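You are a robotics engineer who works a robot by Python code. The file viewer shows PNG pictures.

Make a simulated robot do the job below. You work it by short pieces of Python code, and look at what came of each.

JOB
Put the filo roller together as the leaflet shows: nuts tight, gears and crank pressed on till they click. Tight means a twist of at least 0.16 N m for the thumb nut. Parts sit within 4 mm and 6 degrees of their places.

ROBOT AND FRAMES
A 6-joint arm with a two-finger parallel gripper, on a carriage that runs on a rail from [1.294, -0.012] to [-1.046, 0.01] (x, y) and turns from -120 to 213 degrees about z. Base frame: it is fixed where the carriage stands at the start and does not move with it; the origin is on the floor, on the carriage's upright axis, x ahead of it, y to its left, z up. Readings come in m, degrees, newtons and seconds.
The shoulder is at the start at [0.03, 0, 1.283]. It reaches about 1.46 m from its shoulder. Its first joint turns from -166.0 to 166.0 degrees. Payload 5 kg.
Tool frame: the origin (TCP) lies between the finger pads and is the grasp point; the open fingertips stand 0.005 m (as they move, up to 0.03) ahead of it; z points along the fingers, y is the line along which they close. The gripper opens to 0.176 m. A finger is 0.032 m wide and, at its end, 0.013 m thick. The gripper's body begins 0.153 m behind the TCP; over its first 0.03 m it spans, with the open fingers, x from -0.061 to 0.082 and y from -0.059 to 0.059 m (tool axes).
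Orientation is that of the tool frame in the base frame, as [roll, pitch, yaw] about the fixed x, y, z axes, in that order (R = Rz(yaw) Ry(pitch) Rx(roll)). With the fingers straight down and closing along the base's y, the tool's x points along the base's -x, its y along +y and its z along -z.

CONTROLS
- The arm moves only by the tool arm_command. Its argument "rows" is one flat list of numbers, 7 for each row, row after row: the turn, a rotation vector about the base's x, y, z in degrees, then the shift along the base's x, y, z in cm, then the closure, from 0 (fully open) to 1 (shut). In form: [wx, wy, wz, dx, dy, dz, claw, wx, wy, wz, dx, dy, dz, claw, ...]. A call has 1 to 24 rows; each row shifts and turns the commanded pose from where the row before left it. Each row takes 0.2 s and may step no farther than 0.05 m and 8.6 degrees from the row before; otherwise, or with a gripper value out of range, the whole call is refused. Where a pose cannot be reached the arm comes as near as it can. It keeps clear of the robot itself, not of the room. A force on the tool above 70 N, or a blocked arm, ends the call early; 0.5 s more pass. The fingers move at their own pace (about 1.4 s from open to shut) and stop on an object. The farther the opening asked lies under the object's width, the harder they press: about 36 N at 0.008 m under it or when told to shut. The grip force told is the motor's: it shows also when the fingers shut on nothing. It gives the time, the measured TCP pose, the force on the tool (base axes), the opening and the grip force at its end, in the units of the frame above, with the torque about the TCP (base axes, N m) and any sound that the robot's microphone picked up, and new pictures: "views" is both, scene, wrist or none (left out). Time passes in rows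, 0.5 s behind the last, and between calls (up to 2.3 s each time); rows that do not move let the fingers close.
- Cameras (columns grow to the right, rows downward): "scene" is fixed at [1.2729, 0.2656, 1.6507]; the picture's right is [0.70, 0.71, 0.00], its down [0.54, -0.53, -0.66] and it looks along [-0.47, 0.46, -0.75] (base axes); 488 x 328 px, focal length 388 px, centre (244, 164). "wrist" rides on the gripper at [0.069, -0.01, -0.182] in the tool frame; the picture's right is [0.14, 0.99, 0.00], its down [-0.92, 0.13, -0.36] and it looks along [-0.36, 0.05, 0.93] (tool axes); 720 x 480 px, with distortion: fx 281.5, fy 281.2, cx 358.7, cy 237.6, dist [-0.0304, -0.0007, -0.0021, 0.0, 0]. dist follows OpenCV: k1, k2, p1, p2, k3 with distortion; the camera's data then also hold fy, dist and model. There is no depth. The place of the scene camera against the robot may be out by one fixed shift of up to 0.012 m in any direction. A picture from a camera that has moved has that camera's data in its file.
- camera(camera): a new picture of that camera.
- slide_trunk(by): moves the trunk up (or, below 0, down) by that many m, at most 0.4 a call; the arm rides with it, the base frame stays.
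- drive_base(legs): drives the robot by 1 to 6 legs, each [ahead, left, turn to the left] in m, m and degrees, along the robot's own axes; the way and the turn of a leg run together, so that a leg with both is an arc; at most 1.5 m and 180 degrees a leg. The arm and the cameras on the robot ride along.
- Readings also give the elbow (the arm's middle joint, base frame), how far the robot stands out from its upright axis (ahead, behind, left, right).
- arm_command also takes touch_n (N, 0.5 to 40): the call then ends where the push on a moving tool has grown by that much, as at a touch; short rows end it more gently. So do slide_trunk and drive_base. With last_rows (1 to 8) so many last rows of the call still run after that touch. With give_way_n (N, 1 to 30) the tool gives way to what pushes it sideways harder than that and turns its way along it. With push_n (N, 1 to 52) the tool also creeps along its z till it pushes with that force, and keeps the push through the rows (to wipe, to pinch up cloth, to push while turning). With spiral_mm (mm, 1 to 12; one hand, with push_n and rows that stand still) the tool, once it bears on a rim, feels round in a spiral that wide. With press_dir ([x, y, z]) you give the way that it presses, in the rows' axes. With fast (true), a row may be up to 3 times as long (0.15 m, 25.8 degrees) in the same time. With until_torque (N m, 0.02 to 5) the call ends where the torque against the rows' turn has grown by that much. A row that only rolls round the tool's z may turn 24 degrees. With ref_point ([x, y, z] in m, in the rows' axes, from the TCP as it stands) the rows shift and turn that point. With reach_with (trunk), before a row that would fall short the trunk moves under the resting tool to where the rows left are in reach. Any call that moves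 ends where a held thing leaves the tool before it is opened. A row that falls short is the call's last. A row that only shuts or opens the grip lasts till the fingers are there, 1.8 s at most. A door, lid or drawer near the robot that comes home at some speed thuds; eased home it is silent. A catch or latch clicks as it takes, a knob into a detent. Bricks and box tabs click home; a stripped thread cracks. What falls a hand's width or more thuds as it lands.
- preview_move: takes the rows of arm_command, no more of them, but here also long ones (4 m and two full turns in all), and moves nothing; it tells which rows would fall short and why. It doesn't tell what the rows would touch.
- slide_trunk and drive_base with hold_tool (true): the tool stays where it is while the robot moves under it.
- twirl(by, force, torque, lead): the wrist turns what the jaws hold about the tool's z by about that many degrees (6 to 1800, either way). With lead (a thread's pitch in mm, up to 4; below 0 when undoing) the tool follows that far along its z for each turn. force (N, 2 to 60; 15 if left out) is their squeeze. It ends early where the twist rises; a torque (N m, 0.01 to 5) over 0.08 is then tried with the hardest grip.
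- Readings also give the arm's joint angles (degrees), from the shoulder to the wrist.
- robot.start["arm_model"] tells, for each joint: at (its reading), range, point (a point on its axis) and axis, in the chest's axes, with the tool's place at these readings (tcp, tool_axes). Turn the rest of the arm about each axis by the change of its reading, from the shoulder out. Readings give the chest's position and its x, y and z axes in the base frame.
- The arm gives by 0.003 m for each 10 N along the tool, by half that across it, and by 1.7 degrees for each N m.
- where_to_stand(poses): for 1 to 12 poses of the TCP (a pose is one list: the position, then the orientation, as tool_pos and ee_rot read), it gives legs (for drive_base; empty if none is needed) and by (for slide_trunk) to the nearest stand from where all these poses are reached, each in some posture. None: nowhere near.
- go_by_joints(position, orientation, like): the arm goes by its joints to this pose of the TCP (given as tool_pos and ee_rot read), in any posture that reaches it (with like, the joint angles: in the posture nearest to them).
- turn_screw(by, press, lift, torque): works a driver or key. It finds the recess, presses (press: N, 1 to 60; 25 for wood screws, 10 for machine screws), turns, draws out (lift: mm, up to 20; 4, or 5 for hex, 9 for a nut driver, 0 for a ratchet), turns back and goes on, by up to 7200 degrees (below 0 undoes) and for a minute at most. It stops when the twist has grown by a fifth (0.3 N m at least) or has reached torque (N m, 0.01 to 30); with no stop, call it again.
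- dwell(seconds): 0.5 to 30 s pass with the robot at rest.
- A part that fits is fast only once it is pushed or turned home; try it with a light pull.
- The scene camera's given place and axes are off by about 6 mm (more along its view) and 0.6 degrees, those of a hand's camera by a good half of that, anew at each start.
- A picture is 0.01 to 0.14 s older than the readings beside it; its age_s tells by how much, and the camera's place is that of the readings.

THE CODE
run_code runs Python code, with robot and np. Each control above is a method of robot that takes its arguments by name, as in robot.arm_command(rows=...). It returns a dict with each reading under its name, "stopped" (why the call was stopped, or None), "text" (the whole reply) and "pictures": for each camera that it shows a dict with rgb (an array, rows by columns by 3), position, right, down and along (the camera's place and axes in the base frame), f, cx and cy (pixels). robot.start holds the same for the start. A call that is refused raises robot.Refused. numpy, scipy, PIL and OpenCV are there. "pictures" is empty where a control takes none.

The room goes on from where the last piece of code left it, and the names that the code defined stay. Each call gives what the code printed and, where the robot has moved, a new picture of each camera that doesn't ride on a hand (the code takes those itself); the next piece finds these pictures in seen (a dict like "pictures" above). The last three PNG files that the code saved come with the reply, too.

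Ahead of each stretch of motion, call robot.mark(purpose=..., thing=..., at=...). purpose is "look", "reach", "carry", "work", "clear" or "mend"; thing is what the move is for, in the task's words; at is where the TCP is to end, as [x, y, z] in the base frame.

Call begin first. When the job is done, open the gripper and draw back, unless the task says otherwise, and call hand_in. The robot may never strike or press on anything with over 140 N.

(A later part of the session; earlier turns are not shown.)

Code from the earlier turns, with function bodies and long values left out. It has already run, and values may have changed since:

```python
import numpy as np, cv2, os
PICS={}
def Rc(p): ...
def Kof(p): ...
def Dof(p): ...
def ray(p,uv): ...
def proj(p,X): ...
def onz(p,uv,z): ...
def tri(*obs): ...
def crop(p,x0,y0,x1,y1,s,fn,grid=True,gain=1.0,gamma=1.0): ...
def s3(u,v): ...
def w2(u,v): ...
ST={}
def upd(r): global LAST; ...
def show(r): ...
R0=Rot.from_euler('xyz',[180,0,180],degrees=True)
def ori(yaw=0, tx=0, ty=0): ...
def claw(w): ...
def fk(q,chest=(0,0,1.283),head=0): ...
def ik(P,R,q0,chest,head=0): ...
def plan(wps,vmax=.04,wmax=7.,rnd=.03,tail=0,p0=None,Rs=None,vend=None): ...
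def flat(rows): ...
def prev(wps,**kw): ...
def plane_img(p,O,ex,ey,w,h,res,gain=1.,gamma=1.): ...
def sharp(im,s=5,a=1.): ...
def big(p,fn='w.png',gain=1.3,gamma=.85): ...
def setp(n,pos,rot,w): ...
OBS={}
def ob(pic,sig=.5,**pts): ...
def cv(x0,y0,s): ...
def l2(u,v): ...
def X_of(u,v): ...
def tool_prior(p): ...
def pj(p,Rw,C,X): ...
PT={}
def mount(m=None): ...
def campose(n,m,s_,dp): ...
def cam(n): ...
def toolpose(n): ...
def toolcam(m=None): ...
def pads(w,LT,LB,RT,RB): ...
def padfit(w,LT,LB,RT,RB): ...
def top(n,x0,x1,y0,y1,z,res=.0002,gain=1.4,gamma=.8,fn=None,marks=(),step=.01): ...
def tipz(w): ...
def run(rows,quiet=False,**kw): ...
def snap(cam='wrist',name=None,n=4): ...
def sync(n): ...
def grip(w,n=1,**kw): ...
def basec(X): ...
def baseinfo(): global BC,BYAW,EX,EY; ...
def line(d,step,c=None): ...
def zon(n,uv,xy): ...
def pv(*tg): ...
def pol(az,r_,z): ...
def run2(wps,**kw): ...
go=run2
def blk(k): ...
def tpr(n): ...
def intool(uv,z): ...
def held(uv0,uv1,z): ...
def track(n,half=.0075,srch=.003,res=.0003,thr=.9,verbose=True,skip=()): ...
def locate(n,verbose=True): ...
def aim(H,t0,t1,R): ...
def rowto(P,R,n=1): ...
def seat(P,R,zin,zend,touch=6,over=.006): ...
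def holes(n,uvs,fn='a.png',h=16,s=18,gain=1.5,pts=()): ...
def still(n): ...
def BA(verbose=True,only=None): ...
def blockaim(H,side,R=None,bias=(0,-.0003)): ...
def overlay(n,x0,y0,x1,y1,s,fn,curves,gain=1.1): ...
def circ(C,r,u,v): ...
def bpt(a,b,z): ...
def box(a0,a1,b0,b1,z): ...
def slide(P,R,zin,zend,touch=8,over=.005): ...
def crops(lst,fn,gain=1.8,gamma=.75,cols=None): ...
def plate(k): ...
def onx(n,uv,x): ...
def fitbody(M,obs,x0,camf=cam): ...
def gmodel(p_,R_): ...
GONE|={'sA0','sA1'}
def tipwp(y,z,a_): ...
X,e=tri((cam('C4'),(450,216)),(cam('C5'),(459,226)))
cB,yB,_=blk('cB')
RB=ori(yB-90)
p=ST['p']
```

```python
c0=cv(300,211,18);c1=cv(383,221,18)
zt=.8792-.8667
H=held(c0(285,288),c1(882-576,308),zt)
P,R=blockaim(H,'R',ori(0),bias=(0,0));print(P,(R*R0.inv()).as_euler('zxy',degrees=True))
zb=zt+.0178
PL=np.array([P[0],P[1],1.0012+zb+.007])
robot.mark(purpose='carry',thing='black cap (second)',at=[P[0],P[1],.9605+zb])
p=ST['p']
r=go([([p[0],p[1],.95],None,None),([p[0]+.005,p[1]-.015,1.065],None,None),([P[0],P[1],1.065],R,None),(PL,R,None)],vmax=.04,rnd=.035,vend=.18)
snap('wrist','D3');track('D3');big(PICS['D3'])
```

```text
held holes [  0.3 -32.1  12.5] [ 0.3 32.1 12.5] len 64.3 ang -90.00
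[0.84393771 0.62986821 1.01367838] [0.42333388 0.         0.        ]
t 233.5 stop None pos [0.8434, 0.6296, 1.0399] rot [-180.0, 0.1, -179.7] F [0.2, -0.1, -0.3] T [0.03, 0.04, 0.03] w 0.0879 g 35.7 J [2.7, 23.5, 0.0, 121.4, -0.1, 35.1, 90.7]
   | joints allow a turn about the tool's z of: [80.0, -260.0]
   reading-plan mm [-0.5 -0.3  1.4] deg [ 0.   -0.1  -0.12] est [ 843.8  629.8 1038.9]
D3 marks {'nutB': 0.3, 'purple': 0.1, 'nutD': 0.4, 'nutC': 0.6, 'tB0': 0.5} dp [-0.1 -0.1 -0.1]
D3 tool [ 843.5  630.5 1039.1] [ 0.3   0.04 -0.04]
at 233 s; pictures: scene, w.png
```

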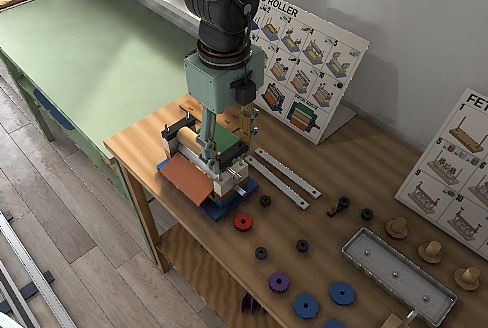

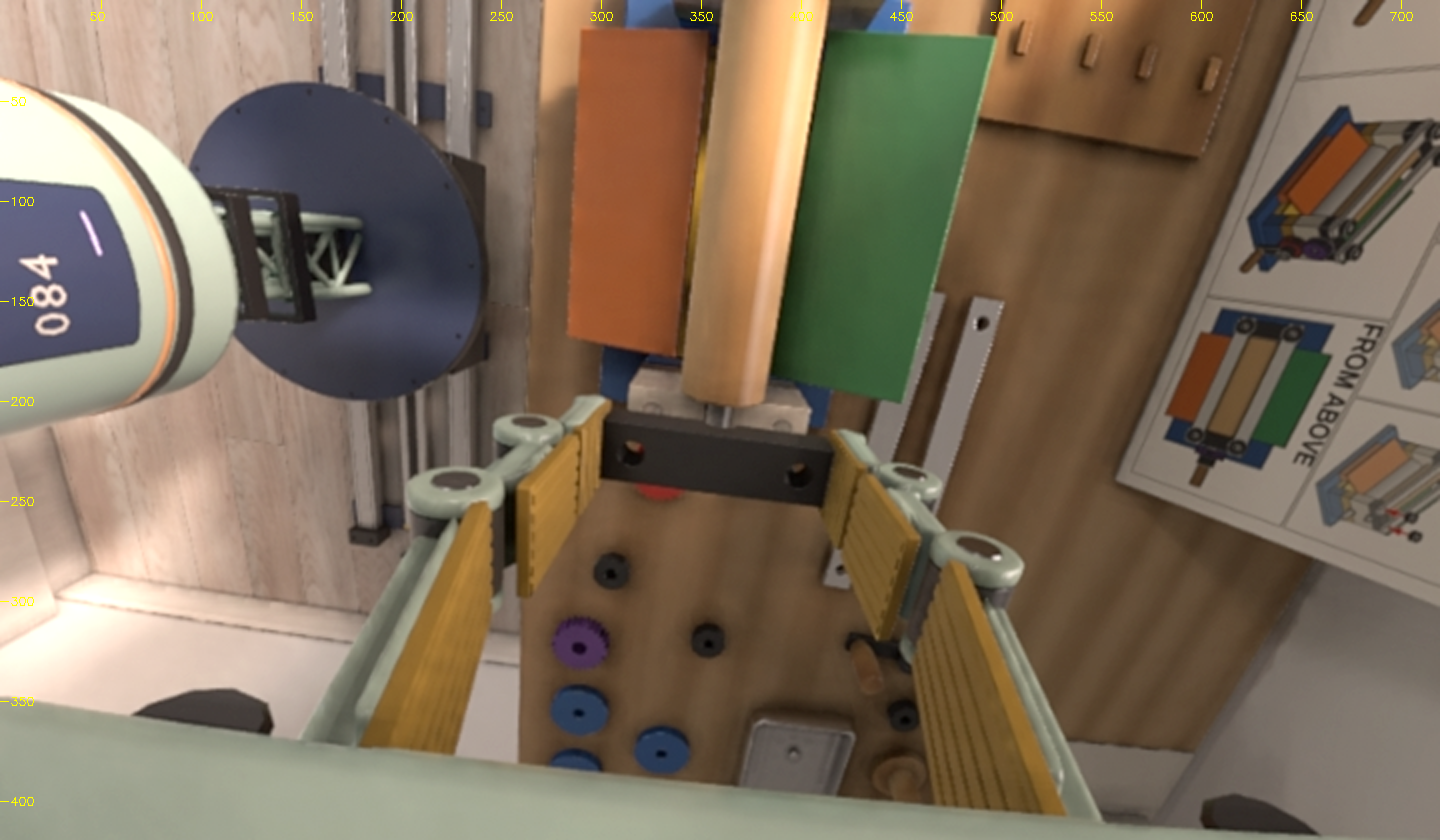

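```python
sync('D3')
r=slide(P,R,1.0012+zb,.9605+zb,touch=8,over=.003)
print('cap bottom',ST['p'][2]-zb)
snap('wrist','D4');track('D4');big(PICS['D4'])
```

```text
t 235.8 stop stopped in row 9: the force on the tool changed by as much as was asked; the commanded pose now lies on the row's line, as far along as the tool got pos [0.8431, 0.6301, 1.0136] rot [-180.0, 0.0, -179.7] F [0.1, -0.2, -0.2] T [0.03, -0.01, -0.03] w 0.0879 g 35.5 J [2.7, 25.4, 0.0, 122.4, -0.1, 32.2, 90.6]
   | joints allow a turn about the tool's z of: [80.0, -260.0]
   | stopped in row 9: the force on the tool changed by as much as was asked; the commanded pose now lies on the row's line, as far along as the tool got
   reading-plan mm [-0.8  0.2 25.8] deg [-0.   -0.   -0.12] est [ 843.1  630.1 1013.6]
cap bottom 0.9833000000000001
D4 marks {'nutB': 0.2, 'purple': 0.2, 'nutC': 0.6, 'tB0': 0.2} dp [0.1 0.1 0.1]
D4 tool [ 844.2  630.7 1012.9] [ 0.27 -0.02 -0.01]
at 236 s; pictures: scene, w.png
```

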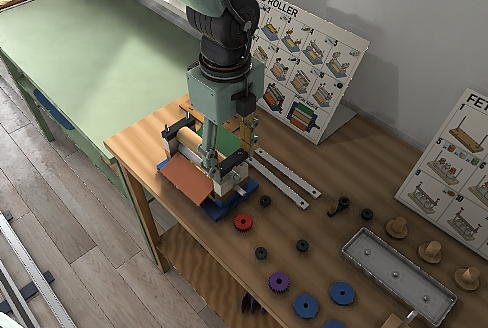

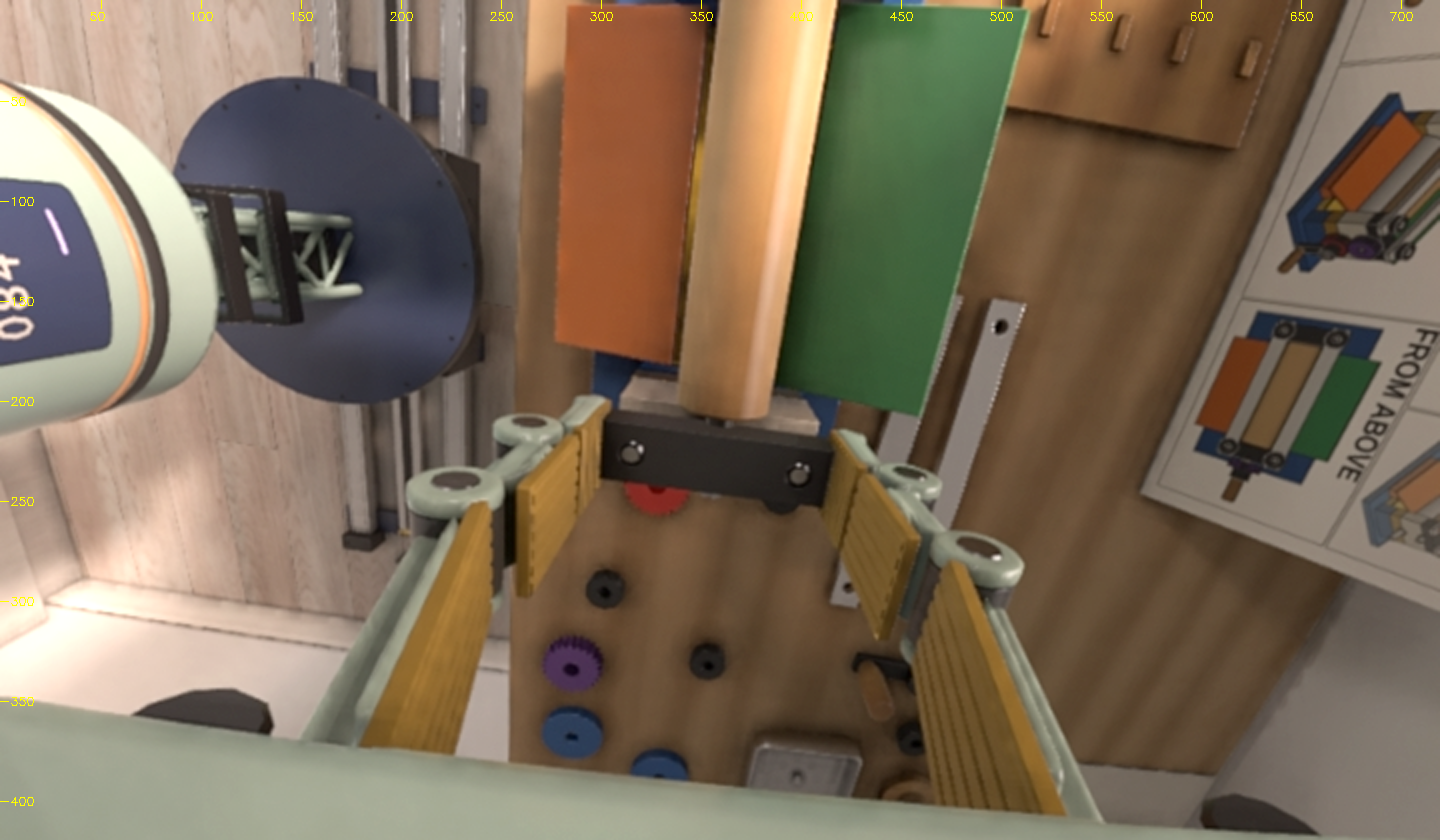

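```python
holes('D4',[(316,227),(399,237)],gain=2.0)
sync('D4')
robot.mark(purpose='work',thing='black cap (second)',at=[P[0],P[1],.9605+zb])
r=run(still(3),push_n=12,spiral_mm=1.5)
print('cap bottom',ST['p'][2]-zb)
snap('wrist','D5');track('D5');big(PICS['D5'])
```

```text
t 254.6 stop None pos [0.8444, 0.6296, 0.9906] rot [-179.8, -0.3, -179.3] F [-4.8, 1.5, 6.6] T [-0.04, 0.01, -0.11] w 0.0879 g 35.2 J [2.9, 27.2, 0.0, 123.1, 0.3, 29.9, 89.7]
   | mean force: [-0.46, 1.47, 6.79]
   | joints allow a turn about the tool's z of: [80.0, -260.0]
   | the tool went since the first touch: [0.0007, 0.0003, 0.0]
   reading-plan mm [  0.2  -1.1 -22.3] deg [-0.19  0.31  0.43] est [844.4 629.6 990.6]
cap bottom 0.9603
D5 marks {'nutB': 0.3, 'purple': 0.1, 'red': 0.2, 'nutC': 0.6, 'tB0': 0.3} dp [-0.  -0.   0.1]
D5 tool [844.8 630.2 991.2] [ 0.66 -0.2   0.2 ]
at 255 s; pictures: scene, a.png, w.png
```

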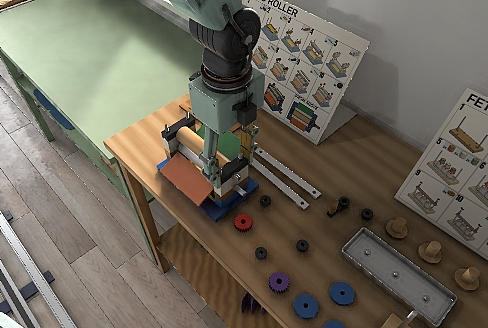

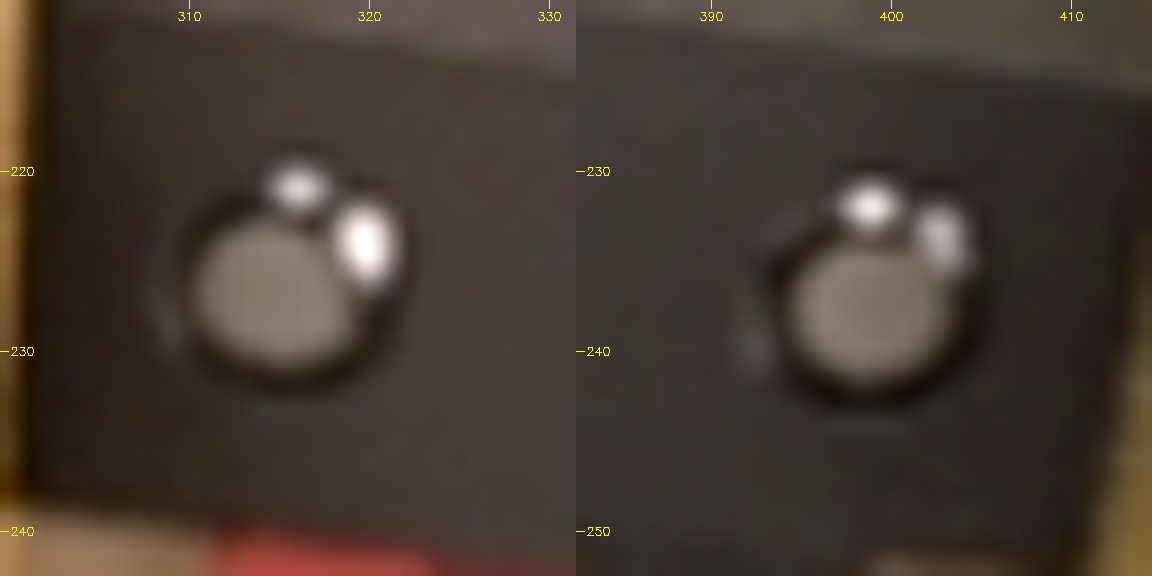

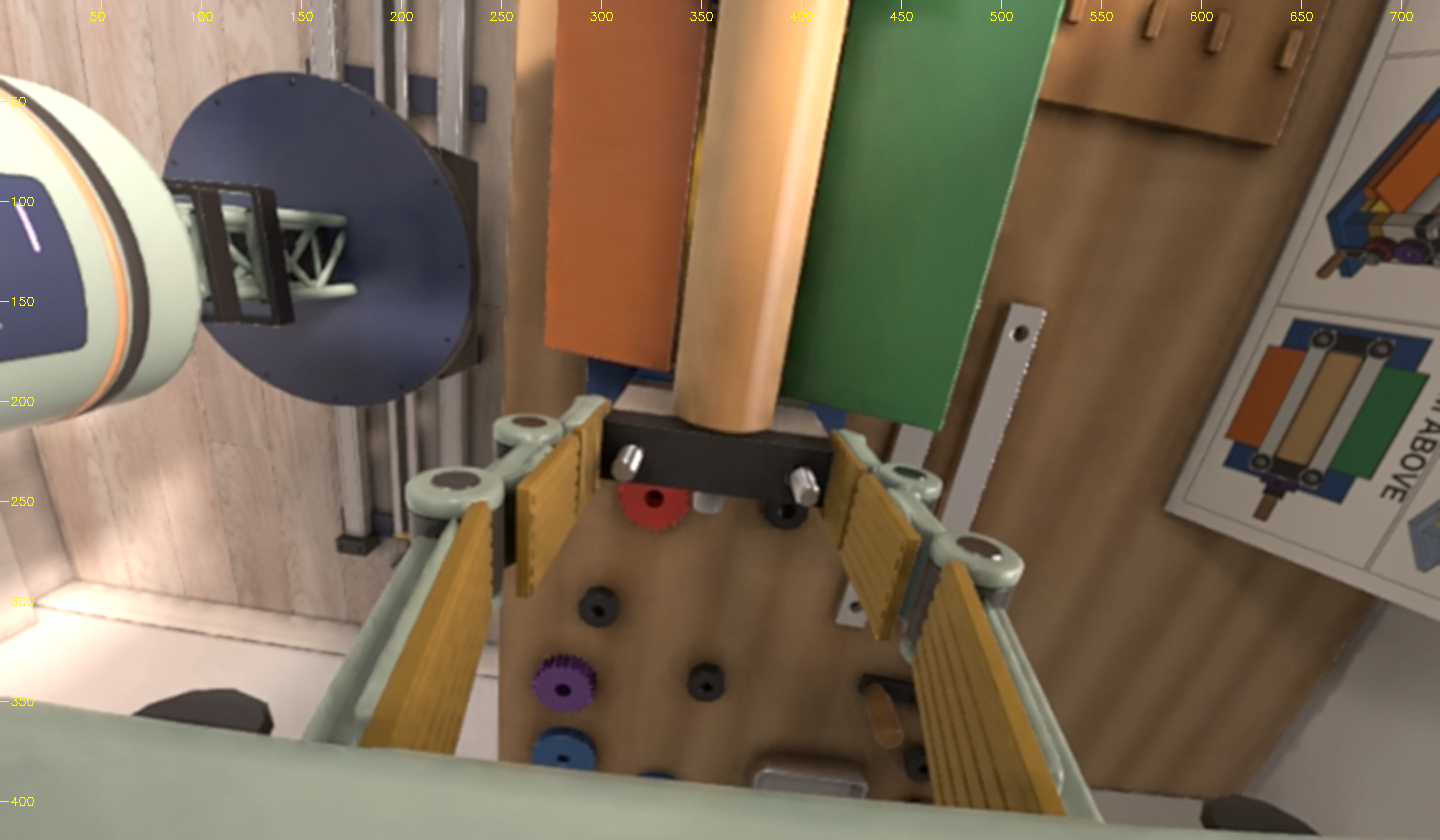

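```python
sync('D5')
def cyl(c,ax,r,n=60):
    ax=np.array(ax,float);u=np.cross(ax,[0,0,1.]) if abs(ax[2])<.9 else np.array([1.,0,0]);u/=np.linalg.norm(u);v=np.cross(ax,u);t=np.linspace(0,2*np.pi,n)
    return np.array(c)+r*(np.outer(np.cos(t),u)+np.outer(np.sin(t),v))
cur=[(cyl(bpt(a,0,.9605),EX,.020),(0,255,0)) for a in(-.0,.04,.08)]
overlay('D5',290,0,470,260,4,'a.png',cur)
top('D3',.76,1.0,.72,.82,.8567,res=.0002,fn='b.png',marks=[PT['tA0'],PT['tA1'],PT['tB0'],PT['sB1']]);
print([k for k in PICS])
```

```text
['S0', 'W0', 'W1', 'L1', 'L2', 'T1', 'T2', 'T3', 'T4', 'T5', 'T6', 'S1', 'B1', 'B2', 'S2', 'B3', 'B4', 'B5', 'B6', 'S3', 'B7', 'B8', 'S4', 'B9', 'B10', 'B11', 'R1', 'R2', 'R3', 'R4', 'S5', 'R5', 'S6', 'Wh1', 'Wh2', 'Wh3', 'Wh4', 'S7', 'Wh5', 'Wh6', 'Wh7', 'Wh8', 'S8', 'O1', 'O2', 'O3', 'S9', 'O4', 'O5', 'G1', 'S10', 'G2', 'G3', 'S11', 'G4', 'G5', 'G6', 'G7', 'S12', 'G8', 'R6', 'S13', 'R7', 'R8', 'R9', 'S14', 'C1', 'C2', 'C3', 'C4', 'C5', 'D1', 'D2', 'D3', 'D4', 'D5']
at 255 s; pictures: a.png, b.png
```

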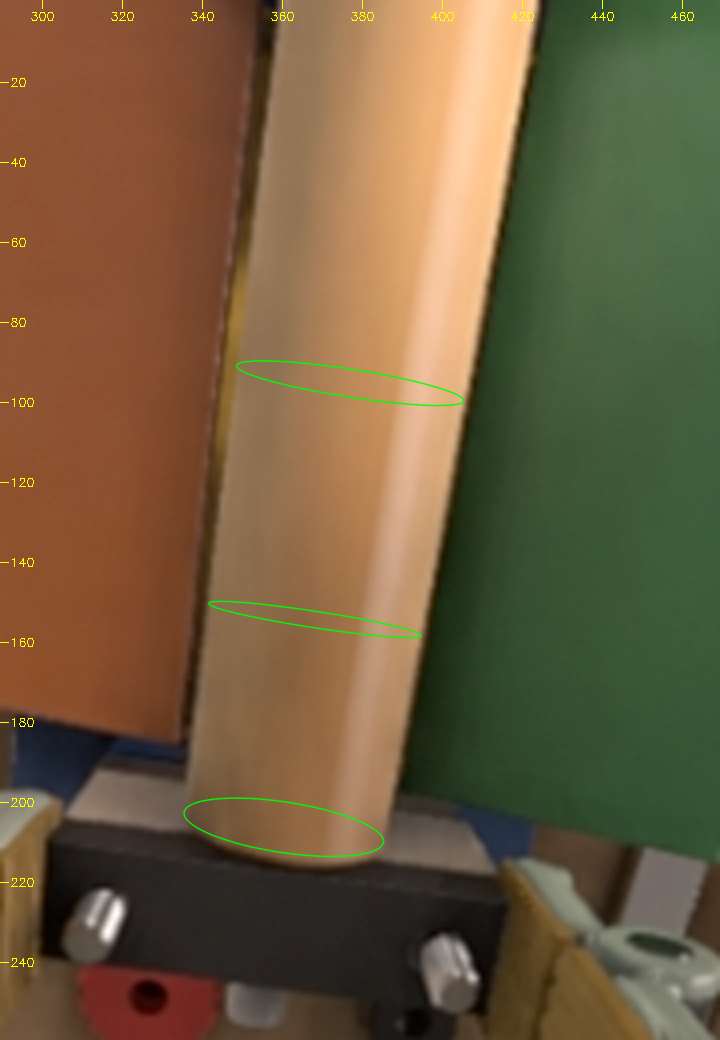

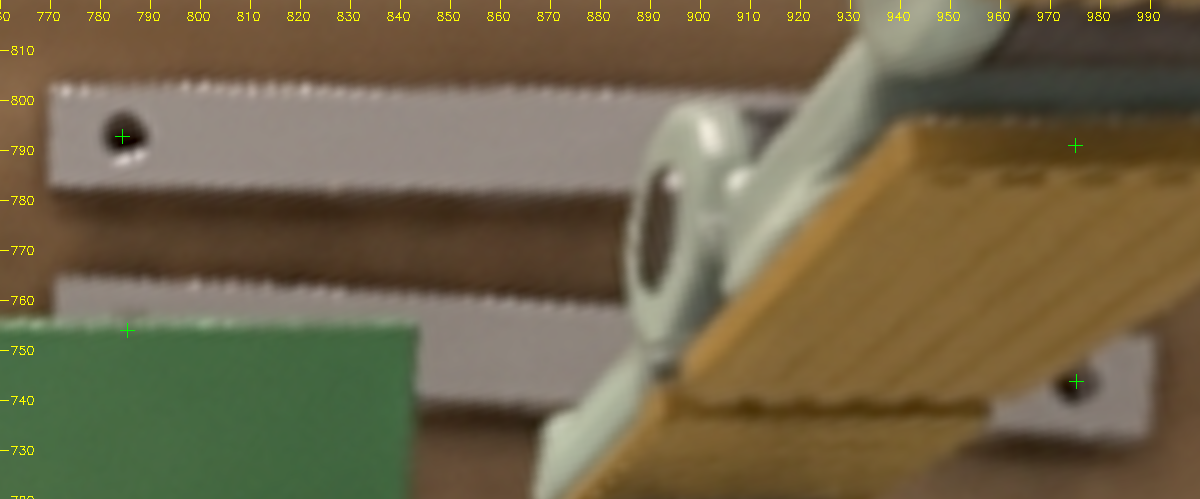

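```python
robot.mark(purpose='clear',thing='black cap (second)',at=[.882,.635,1.015])
r=grip(.098,quiet=True)
cS=(PT['tA0']+PT['tA1'])/2;d=PT['tA1']-PT['tA0'];yS=np.degrees(np.arctan2(d[1],d[0]));RS=ori(yS);print(cS,yS)
robot.mark(purpose='reach',thing='steel strap (first)',at=[cS[0],cS[1],.880])
p=ST['p']
r=go([([.884,p[1]+.001,1.015],None,None),([cS[0]+.002,.72,1.0],None,claw(.05)),([cS[0],cS[1],.95],RS,claw(.03)),([cS[0],cS[1],.897],RS,claw(.03))],vmax=.028,rnd=.018,vend=.2)
snap('wrist','E1');track('E1');big(PICS['E1'])
```

```text
[0.88027374 0.74892594 0.85726172] -3.105964379871294
t 258.7 stop None pos [0.8807, 0.7486, 0.8943] rot [179.6, 0.2, 176.8] F [0.3, 0.1, 0.6] T [0.01, -0.01, -0.01] w 0.0297 g 0.0 J [5.7, 40.6, 0.0, 110.3, -0.3, 28.7, 91.3]
   | joints allow a turn about the tool's z of: [80.0, -260.0]
   reading-plan mm [ 0.4 -0.3 -2.7] deg [ 0.39 -0.22 -0.09] est [880.4 748.8 896.3]
E1 marks {'crank': 2.1, 'nutB': 0.6, 'tA0': 0.4, 'tA1': 0.2, 'tB0': 0.6} dp [ 0.1  0.2 -0.1]
E1 tool [880.7 749.6 895.4] [-3.17  0.3  -0.1 ]
at 259 s; pictures: scene, w.png
```

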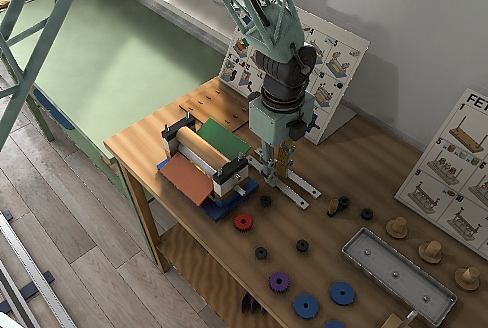

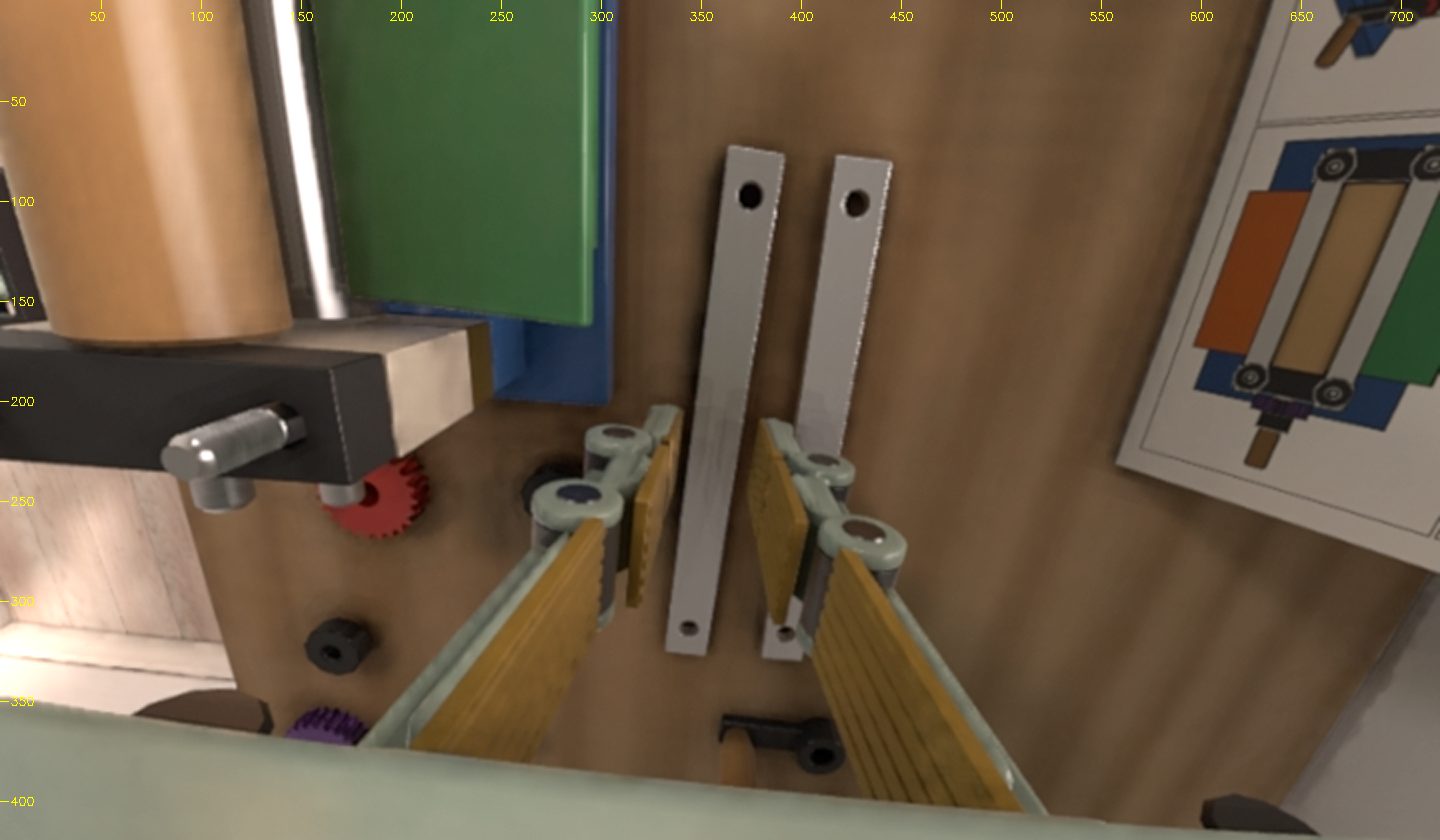

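```python
sync('E1')
rows=rowto([cS[0],cS[1],.885],RS,2)+line([0,0,-.0052],.002)
r=run(rows,touch_n=5)
snap('wrist','E2');track('E2');sync('E2');print('tip',ST['p'][2]-tipz(ST['w']))
holes('E1',[(374,97),(428,101),(344,313),(392,316)],gain=1.3,h=12,s=14)
```

```text
t 260.1 stop None pos [0.8802, 0.7477, 0.8796] rot [180.0, -0.2, 176.8] F [-0.3, 0.5, -0.2] T [-0.04, 0.01, -0.02] w 0.0297 g 0.0 J [5.8, 41.8, 0.0, 110.4, 0.4, 27.8, 90.5]
   | joints allow a turn about the tool's z of: [80.0, -260.0]
   reading-plan mm [-0.1 -1.2 -0.2] deg [ 0.01  0.2  -0.09] est [880.3 748.6 879.7]
E2 marks {'nutB': 0.2, 'tA0': 0.2, 'tA1': 0.2, 'tB0': 0.7} dp [-0.4 -0.4 -0.2]
E2 tool [879.6 748.5 879.2] [-3.17  0.05  0.07]
tip 0.849751713088827
at 260 s; pictures: scene, a.png
```

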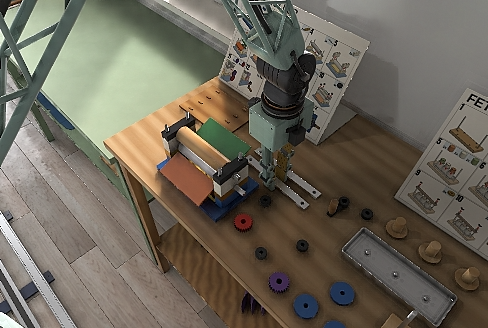

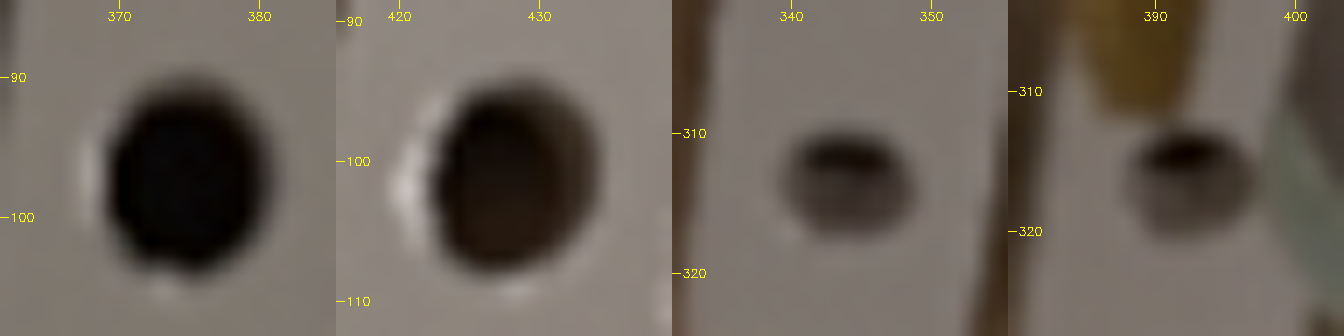

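```python
ob('E1',tB1=cv(380,304,14)(1190-1008,186));PT['tB1']=onz(cam('E1'),OBS[('E1','tB1')][:2],.857);print(PT['tB1'],np.linalg.norm(PT['tB1']-PT['tB0']))
r=grip(.008)
GONE.update(['tA0','tA1'])
snap('wrist','E3');track('E3');sync('E3');big(PICS['E3'])
holes('E3',[tuple(proj(cam('E3'),PT['tA0'])),tuple(proj(cam('E3'),PT['tA1']))],gain=1.5,pts=[PT['tA0'],PT['tA1']]);print(proj(cam('E3'),PT['tA0']),proj(cam('E3'),PT['tA1']))
```

```text
[0.97459705 0.79120074 0.857     ] 0.19027511037190614
t 260.9 stop None pos [0.8802, 0.7475, 0.8797] rot [180.0, -0.2, 176.8] F [-0.1, -0.3, 0.4] T [-0.06, -0.04, 0.03] w 0.0201 g 35.4 J [5.8, 41.8, 0.0, 110.3, 0.4, 27.8, 90.5]
   | mean force: [0.18, -0.11, 0.2]
   | joints allow a turn about the tool's z of: [80.0, -260.0]
   reading-plan mm [ 0.6 -1.   0.5] deg [-0.04  0.13 -0.03] est [879.8 748.3 879.4]
E3 marks {'nutB': 0.0, 'tB0': 0.5} dp [-0.3 -0.4 -0. ]
E3 tool [879.4 748.3 879.2] [-3.19  0.05  0.1 ]
[377.69183451  97.37629171] [344.32623371 326.4459632 ]
at 261 s; pictures: scene, w.png, a.png
```

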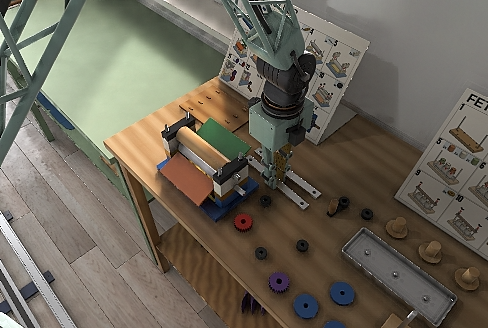

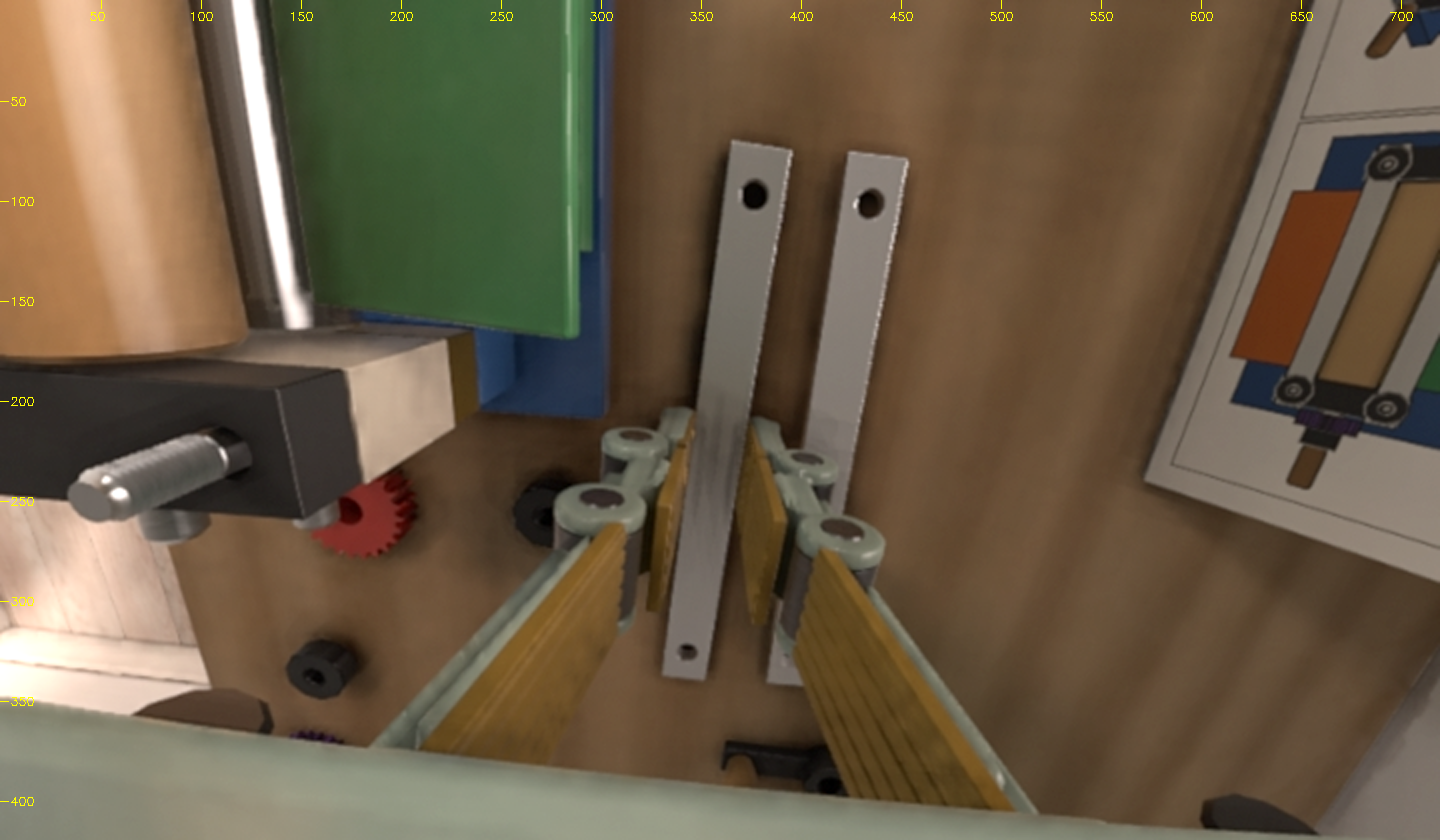

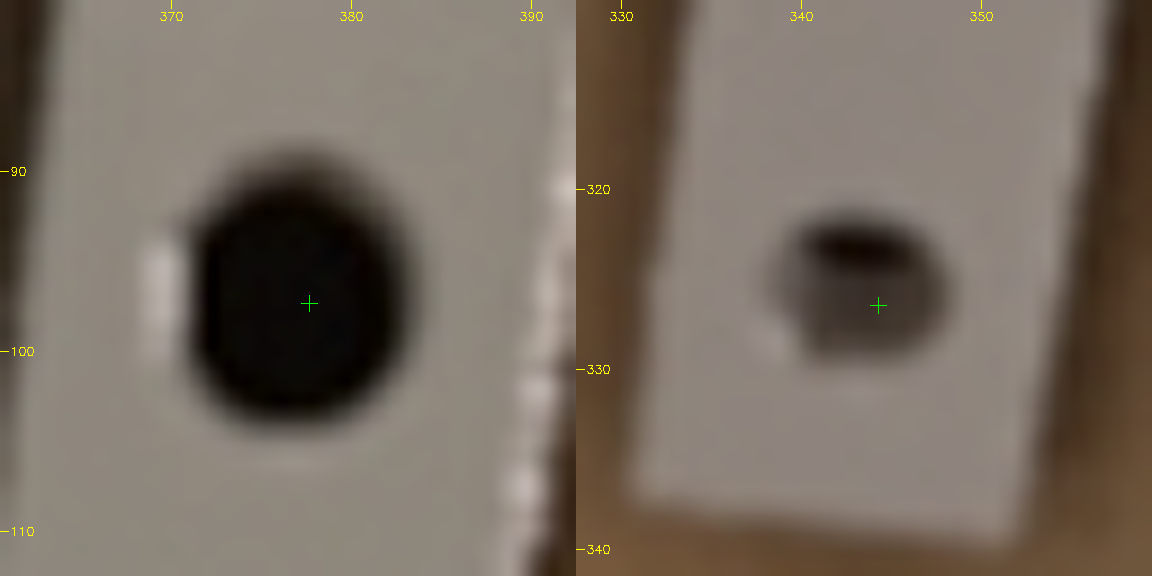

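```python
zt=.8792-.857
H=held(cv(361,81,18)(292,297),cv(328,310,18)(858-576,291),zt)
P,R=aim(H,PT['tipFL'],PT['tipFR'],ori(0));print(P,(R*R0.inv()).as_euler('zxy',degrees=True))
zb=.8792-.8495
PL=np.array([P[0],P[1],1.0012+zb+.008])
robot.mark(purpose='carry',thing='steel strap (first)',at=[P[0],P[1],.9785+zb])
p=ST['p']
r=go([([p[0],p[1]+.002,.93],None,None),([p[0]-.02,p[1]+.002,1.065],None,None),([P[0],P[1],1.062],R,None),(PL,R,None)],vmax=.033,rnd=.03,vend=.15)
snap('wrist','E4');track('E4');big(PICS['E4'])
holes('E4',[(377,97),(344,326)],gain=1.3,pts=[PT['tipFL'],PT['tipFR']])
```

```text
held holes [94.4 -0.1 22.2] [-95.4  -0.3  22.2] len 189.8 ang 0.06
[0.74816822 0.59750619 1.0234144 ] [0.44089906 0.         0.        ]
t 264.6 stop None pos [0.75, 0.5966, 1.0381] rot [-179.9, 0.1, -179.6] F [-0.1, 0.7, -0.8] T [0.04, 0.0, 0.01] w 0.0201 g 35.9 J [-6.6, 22.1, 0.0, 124.4, -0.1, 33.6, 99.7]
   | joints allow a turn about the tool's z of: [70.0, -270.0]
   reading-plan mm [ 1.8 -0.9 -0.8] deg [-0.1  -0.1  -0.04] est [ 748.6  597.3 1038.7]
E4 marks {'nutB': 0.4, 'purple': 0.2, 'nutC': 0.6, 'tB0': 0.4} dp [ 0.3 -0.4  0.1]
E4 tool [ 748.8  596.7 1038.5] [ 0.43 -0.05 -0.02]
at 265 s; pictures: scene, w.png, a.png
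```

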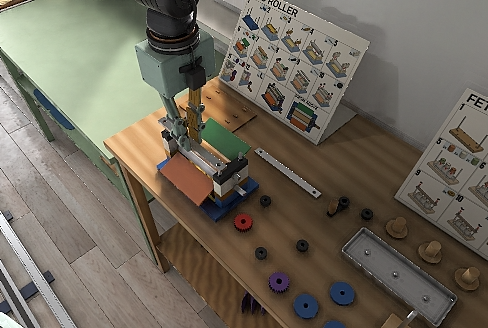

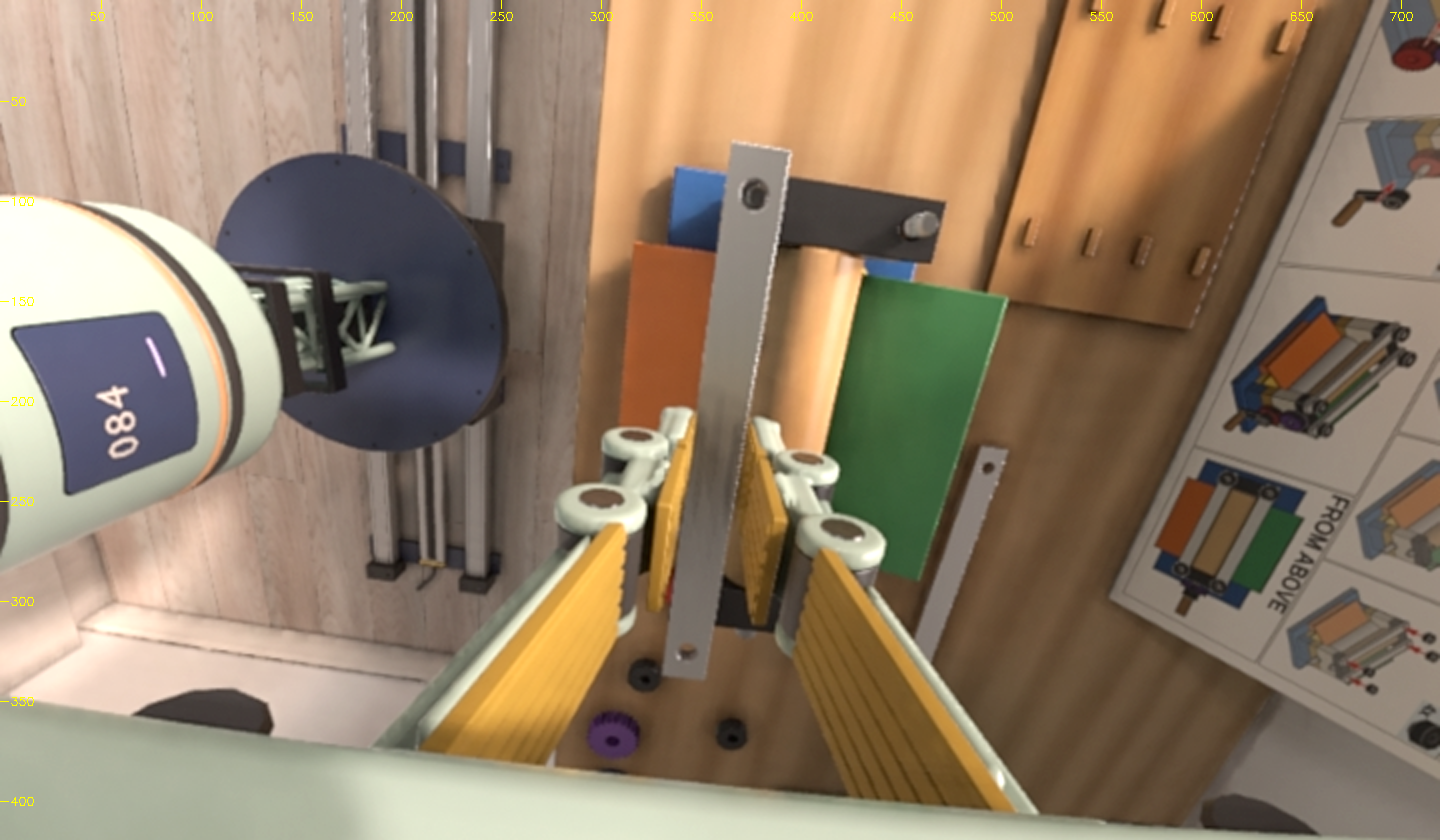

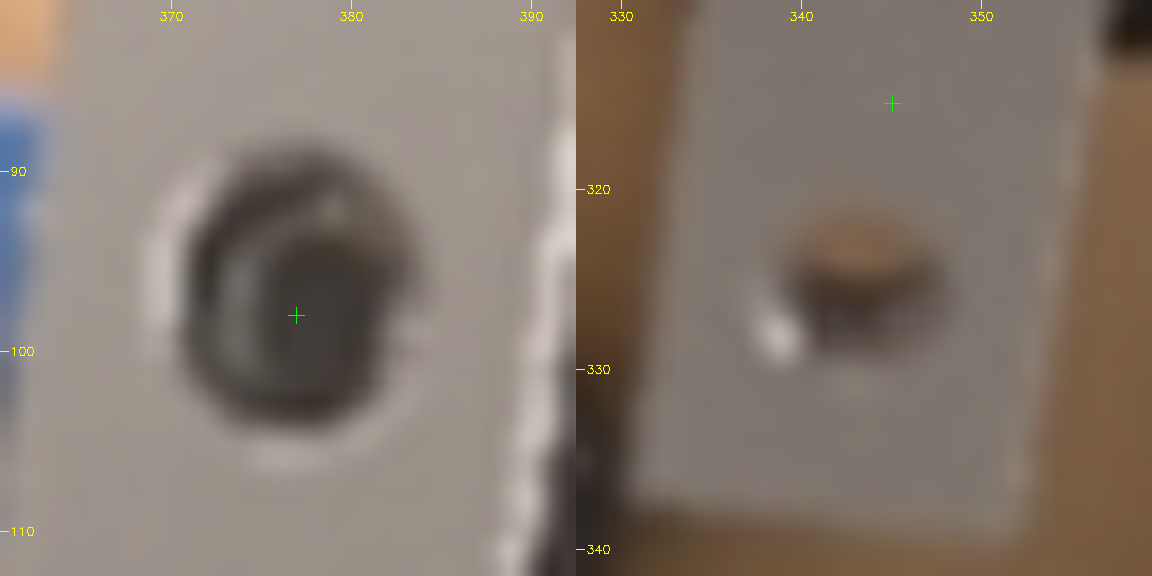

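```python
u=proj(cam('E4'),PT['tipBL']);print(u)
holes('E4',[tuple(u),tuple(proj(cam('E4'),PT['baseFL'])),tuple(proj(cam('E4'),PT['tB0']))],gain=1.5,h=14,s=16,pts=[PT['tipBL'],PT['baseFL'],PT['tB0']])
u=proj(cam('E3'),PT['tipBR']);print(u)
holes('E3',[tuple(u)],gain=1.5,h=24,s=12,pts=[PT['tipBR']],fn='b.png')
```

```text
[462.82804188 111.51555157]
[ 43.97738098 253.22204578]
at 265 s; pictures: a.png, b.png
```

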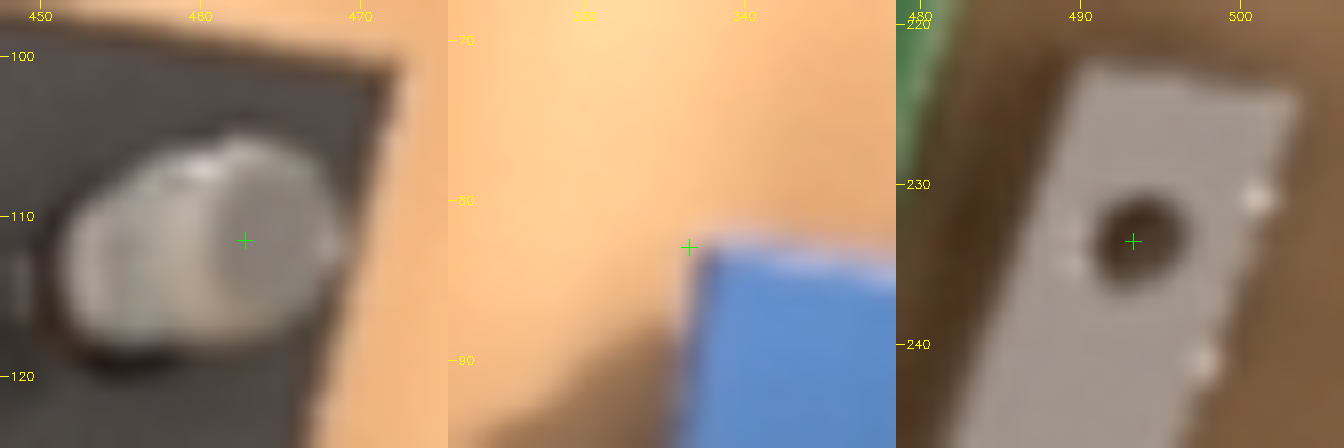

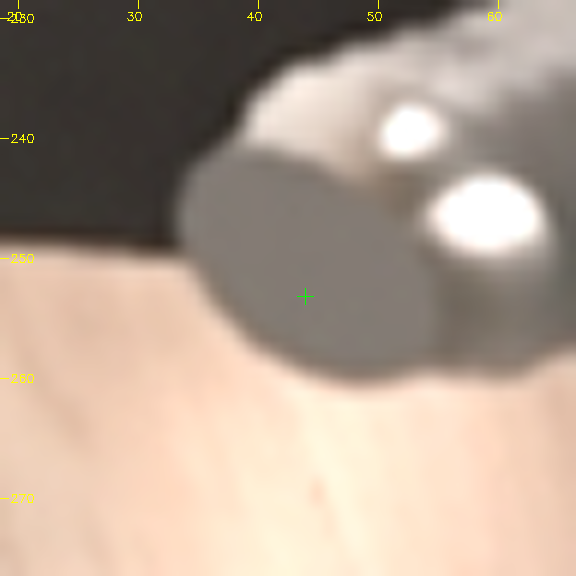

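```python
ob('E4',sig=.3,tipFL=cv(361,81,18)(325,308),tipBL=cv(448,97,16)(266,236))
locate('E4');sync('E4')
for k in['tipFL','tipBL']: print(k,(onz(cam('E4'),OBS[('E4',k)][:2],1.0012)-PT[k])*1e3)
rows=rowto([P[0]-.0001,P[1]+.0002,1.0012+zb+.003],R,1)+line([0,0,-.008],.002)+line([0,0,-.010],.005)+line([0,0,-.009],.002)
r=run(rows,touch_n=6);print('strap bottom',ST['p'][2]-zb)
snap('wrist','E5');track('E5');big(PICS['E5'])
holes('E5',[(377,97),(344,326)],gain=1.3,pts=[PT['tipFL'],PT['tipFR']])
```

```text
E4 marks {'nutB': 0.1, 'purple': 0.4, 'nutC': 0.4, 'tB0': 0.2, 'tipFL': 0.3, 'tipBL': 0.0} dp [ 0.7 -1.2  0. ]
E4 tool [ 749.2  595.9 1038.4] [ 0.48 -0.03 -0.02]
tipFL [-0.05616764  0.23191752 -0.03141128]
tipBL [-0.02659141  0.06417591 -0.12941422]
t 267.1 stop stopped in row 10: the force on the tool changed by as much as was asked; the commanded pose now lies on the row's line, as far along as the tool got pos [0.7477, 0.5969, 1.0132] rot [-179.9, 0.0, -179.6] F [-0.2, -1.5, -0.9] T [0.04, -0.04, 0.03] w 0.0201 g 35.9 J [-6.7, 24.1, 0.0, 125.2, 0.2, 30.8, 99.5]
   | joints allow a turn about the tool's z of: [70.0, -270.0]
   | stopped in row 10: the force on the tool changed by as much as was asked; the commanded pose now lies on the row's line, as far along as the tool got
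   reading-plan mm [-0.4 -0.8  6.3] deg [-0.1  -0.   -0.04] est [ 747.7  596.9 1013.2]
strap bottom 0.9835000000000002
E5 marks {'nutB': 0.7, 'tipFR': 0.3, 'tipBL': 0.3, 'tB0': 0.2} dp [0.1 0.4 0.4]
E5 tool [ 747.6  598.5 1013.7] [ 0.44 -0.07  0.07]
at 267 s; pictures: scene, w.png, a.png
```

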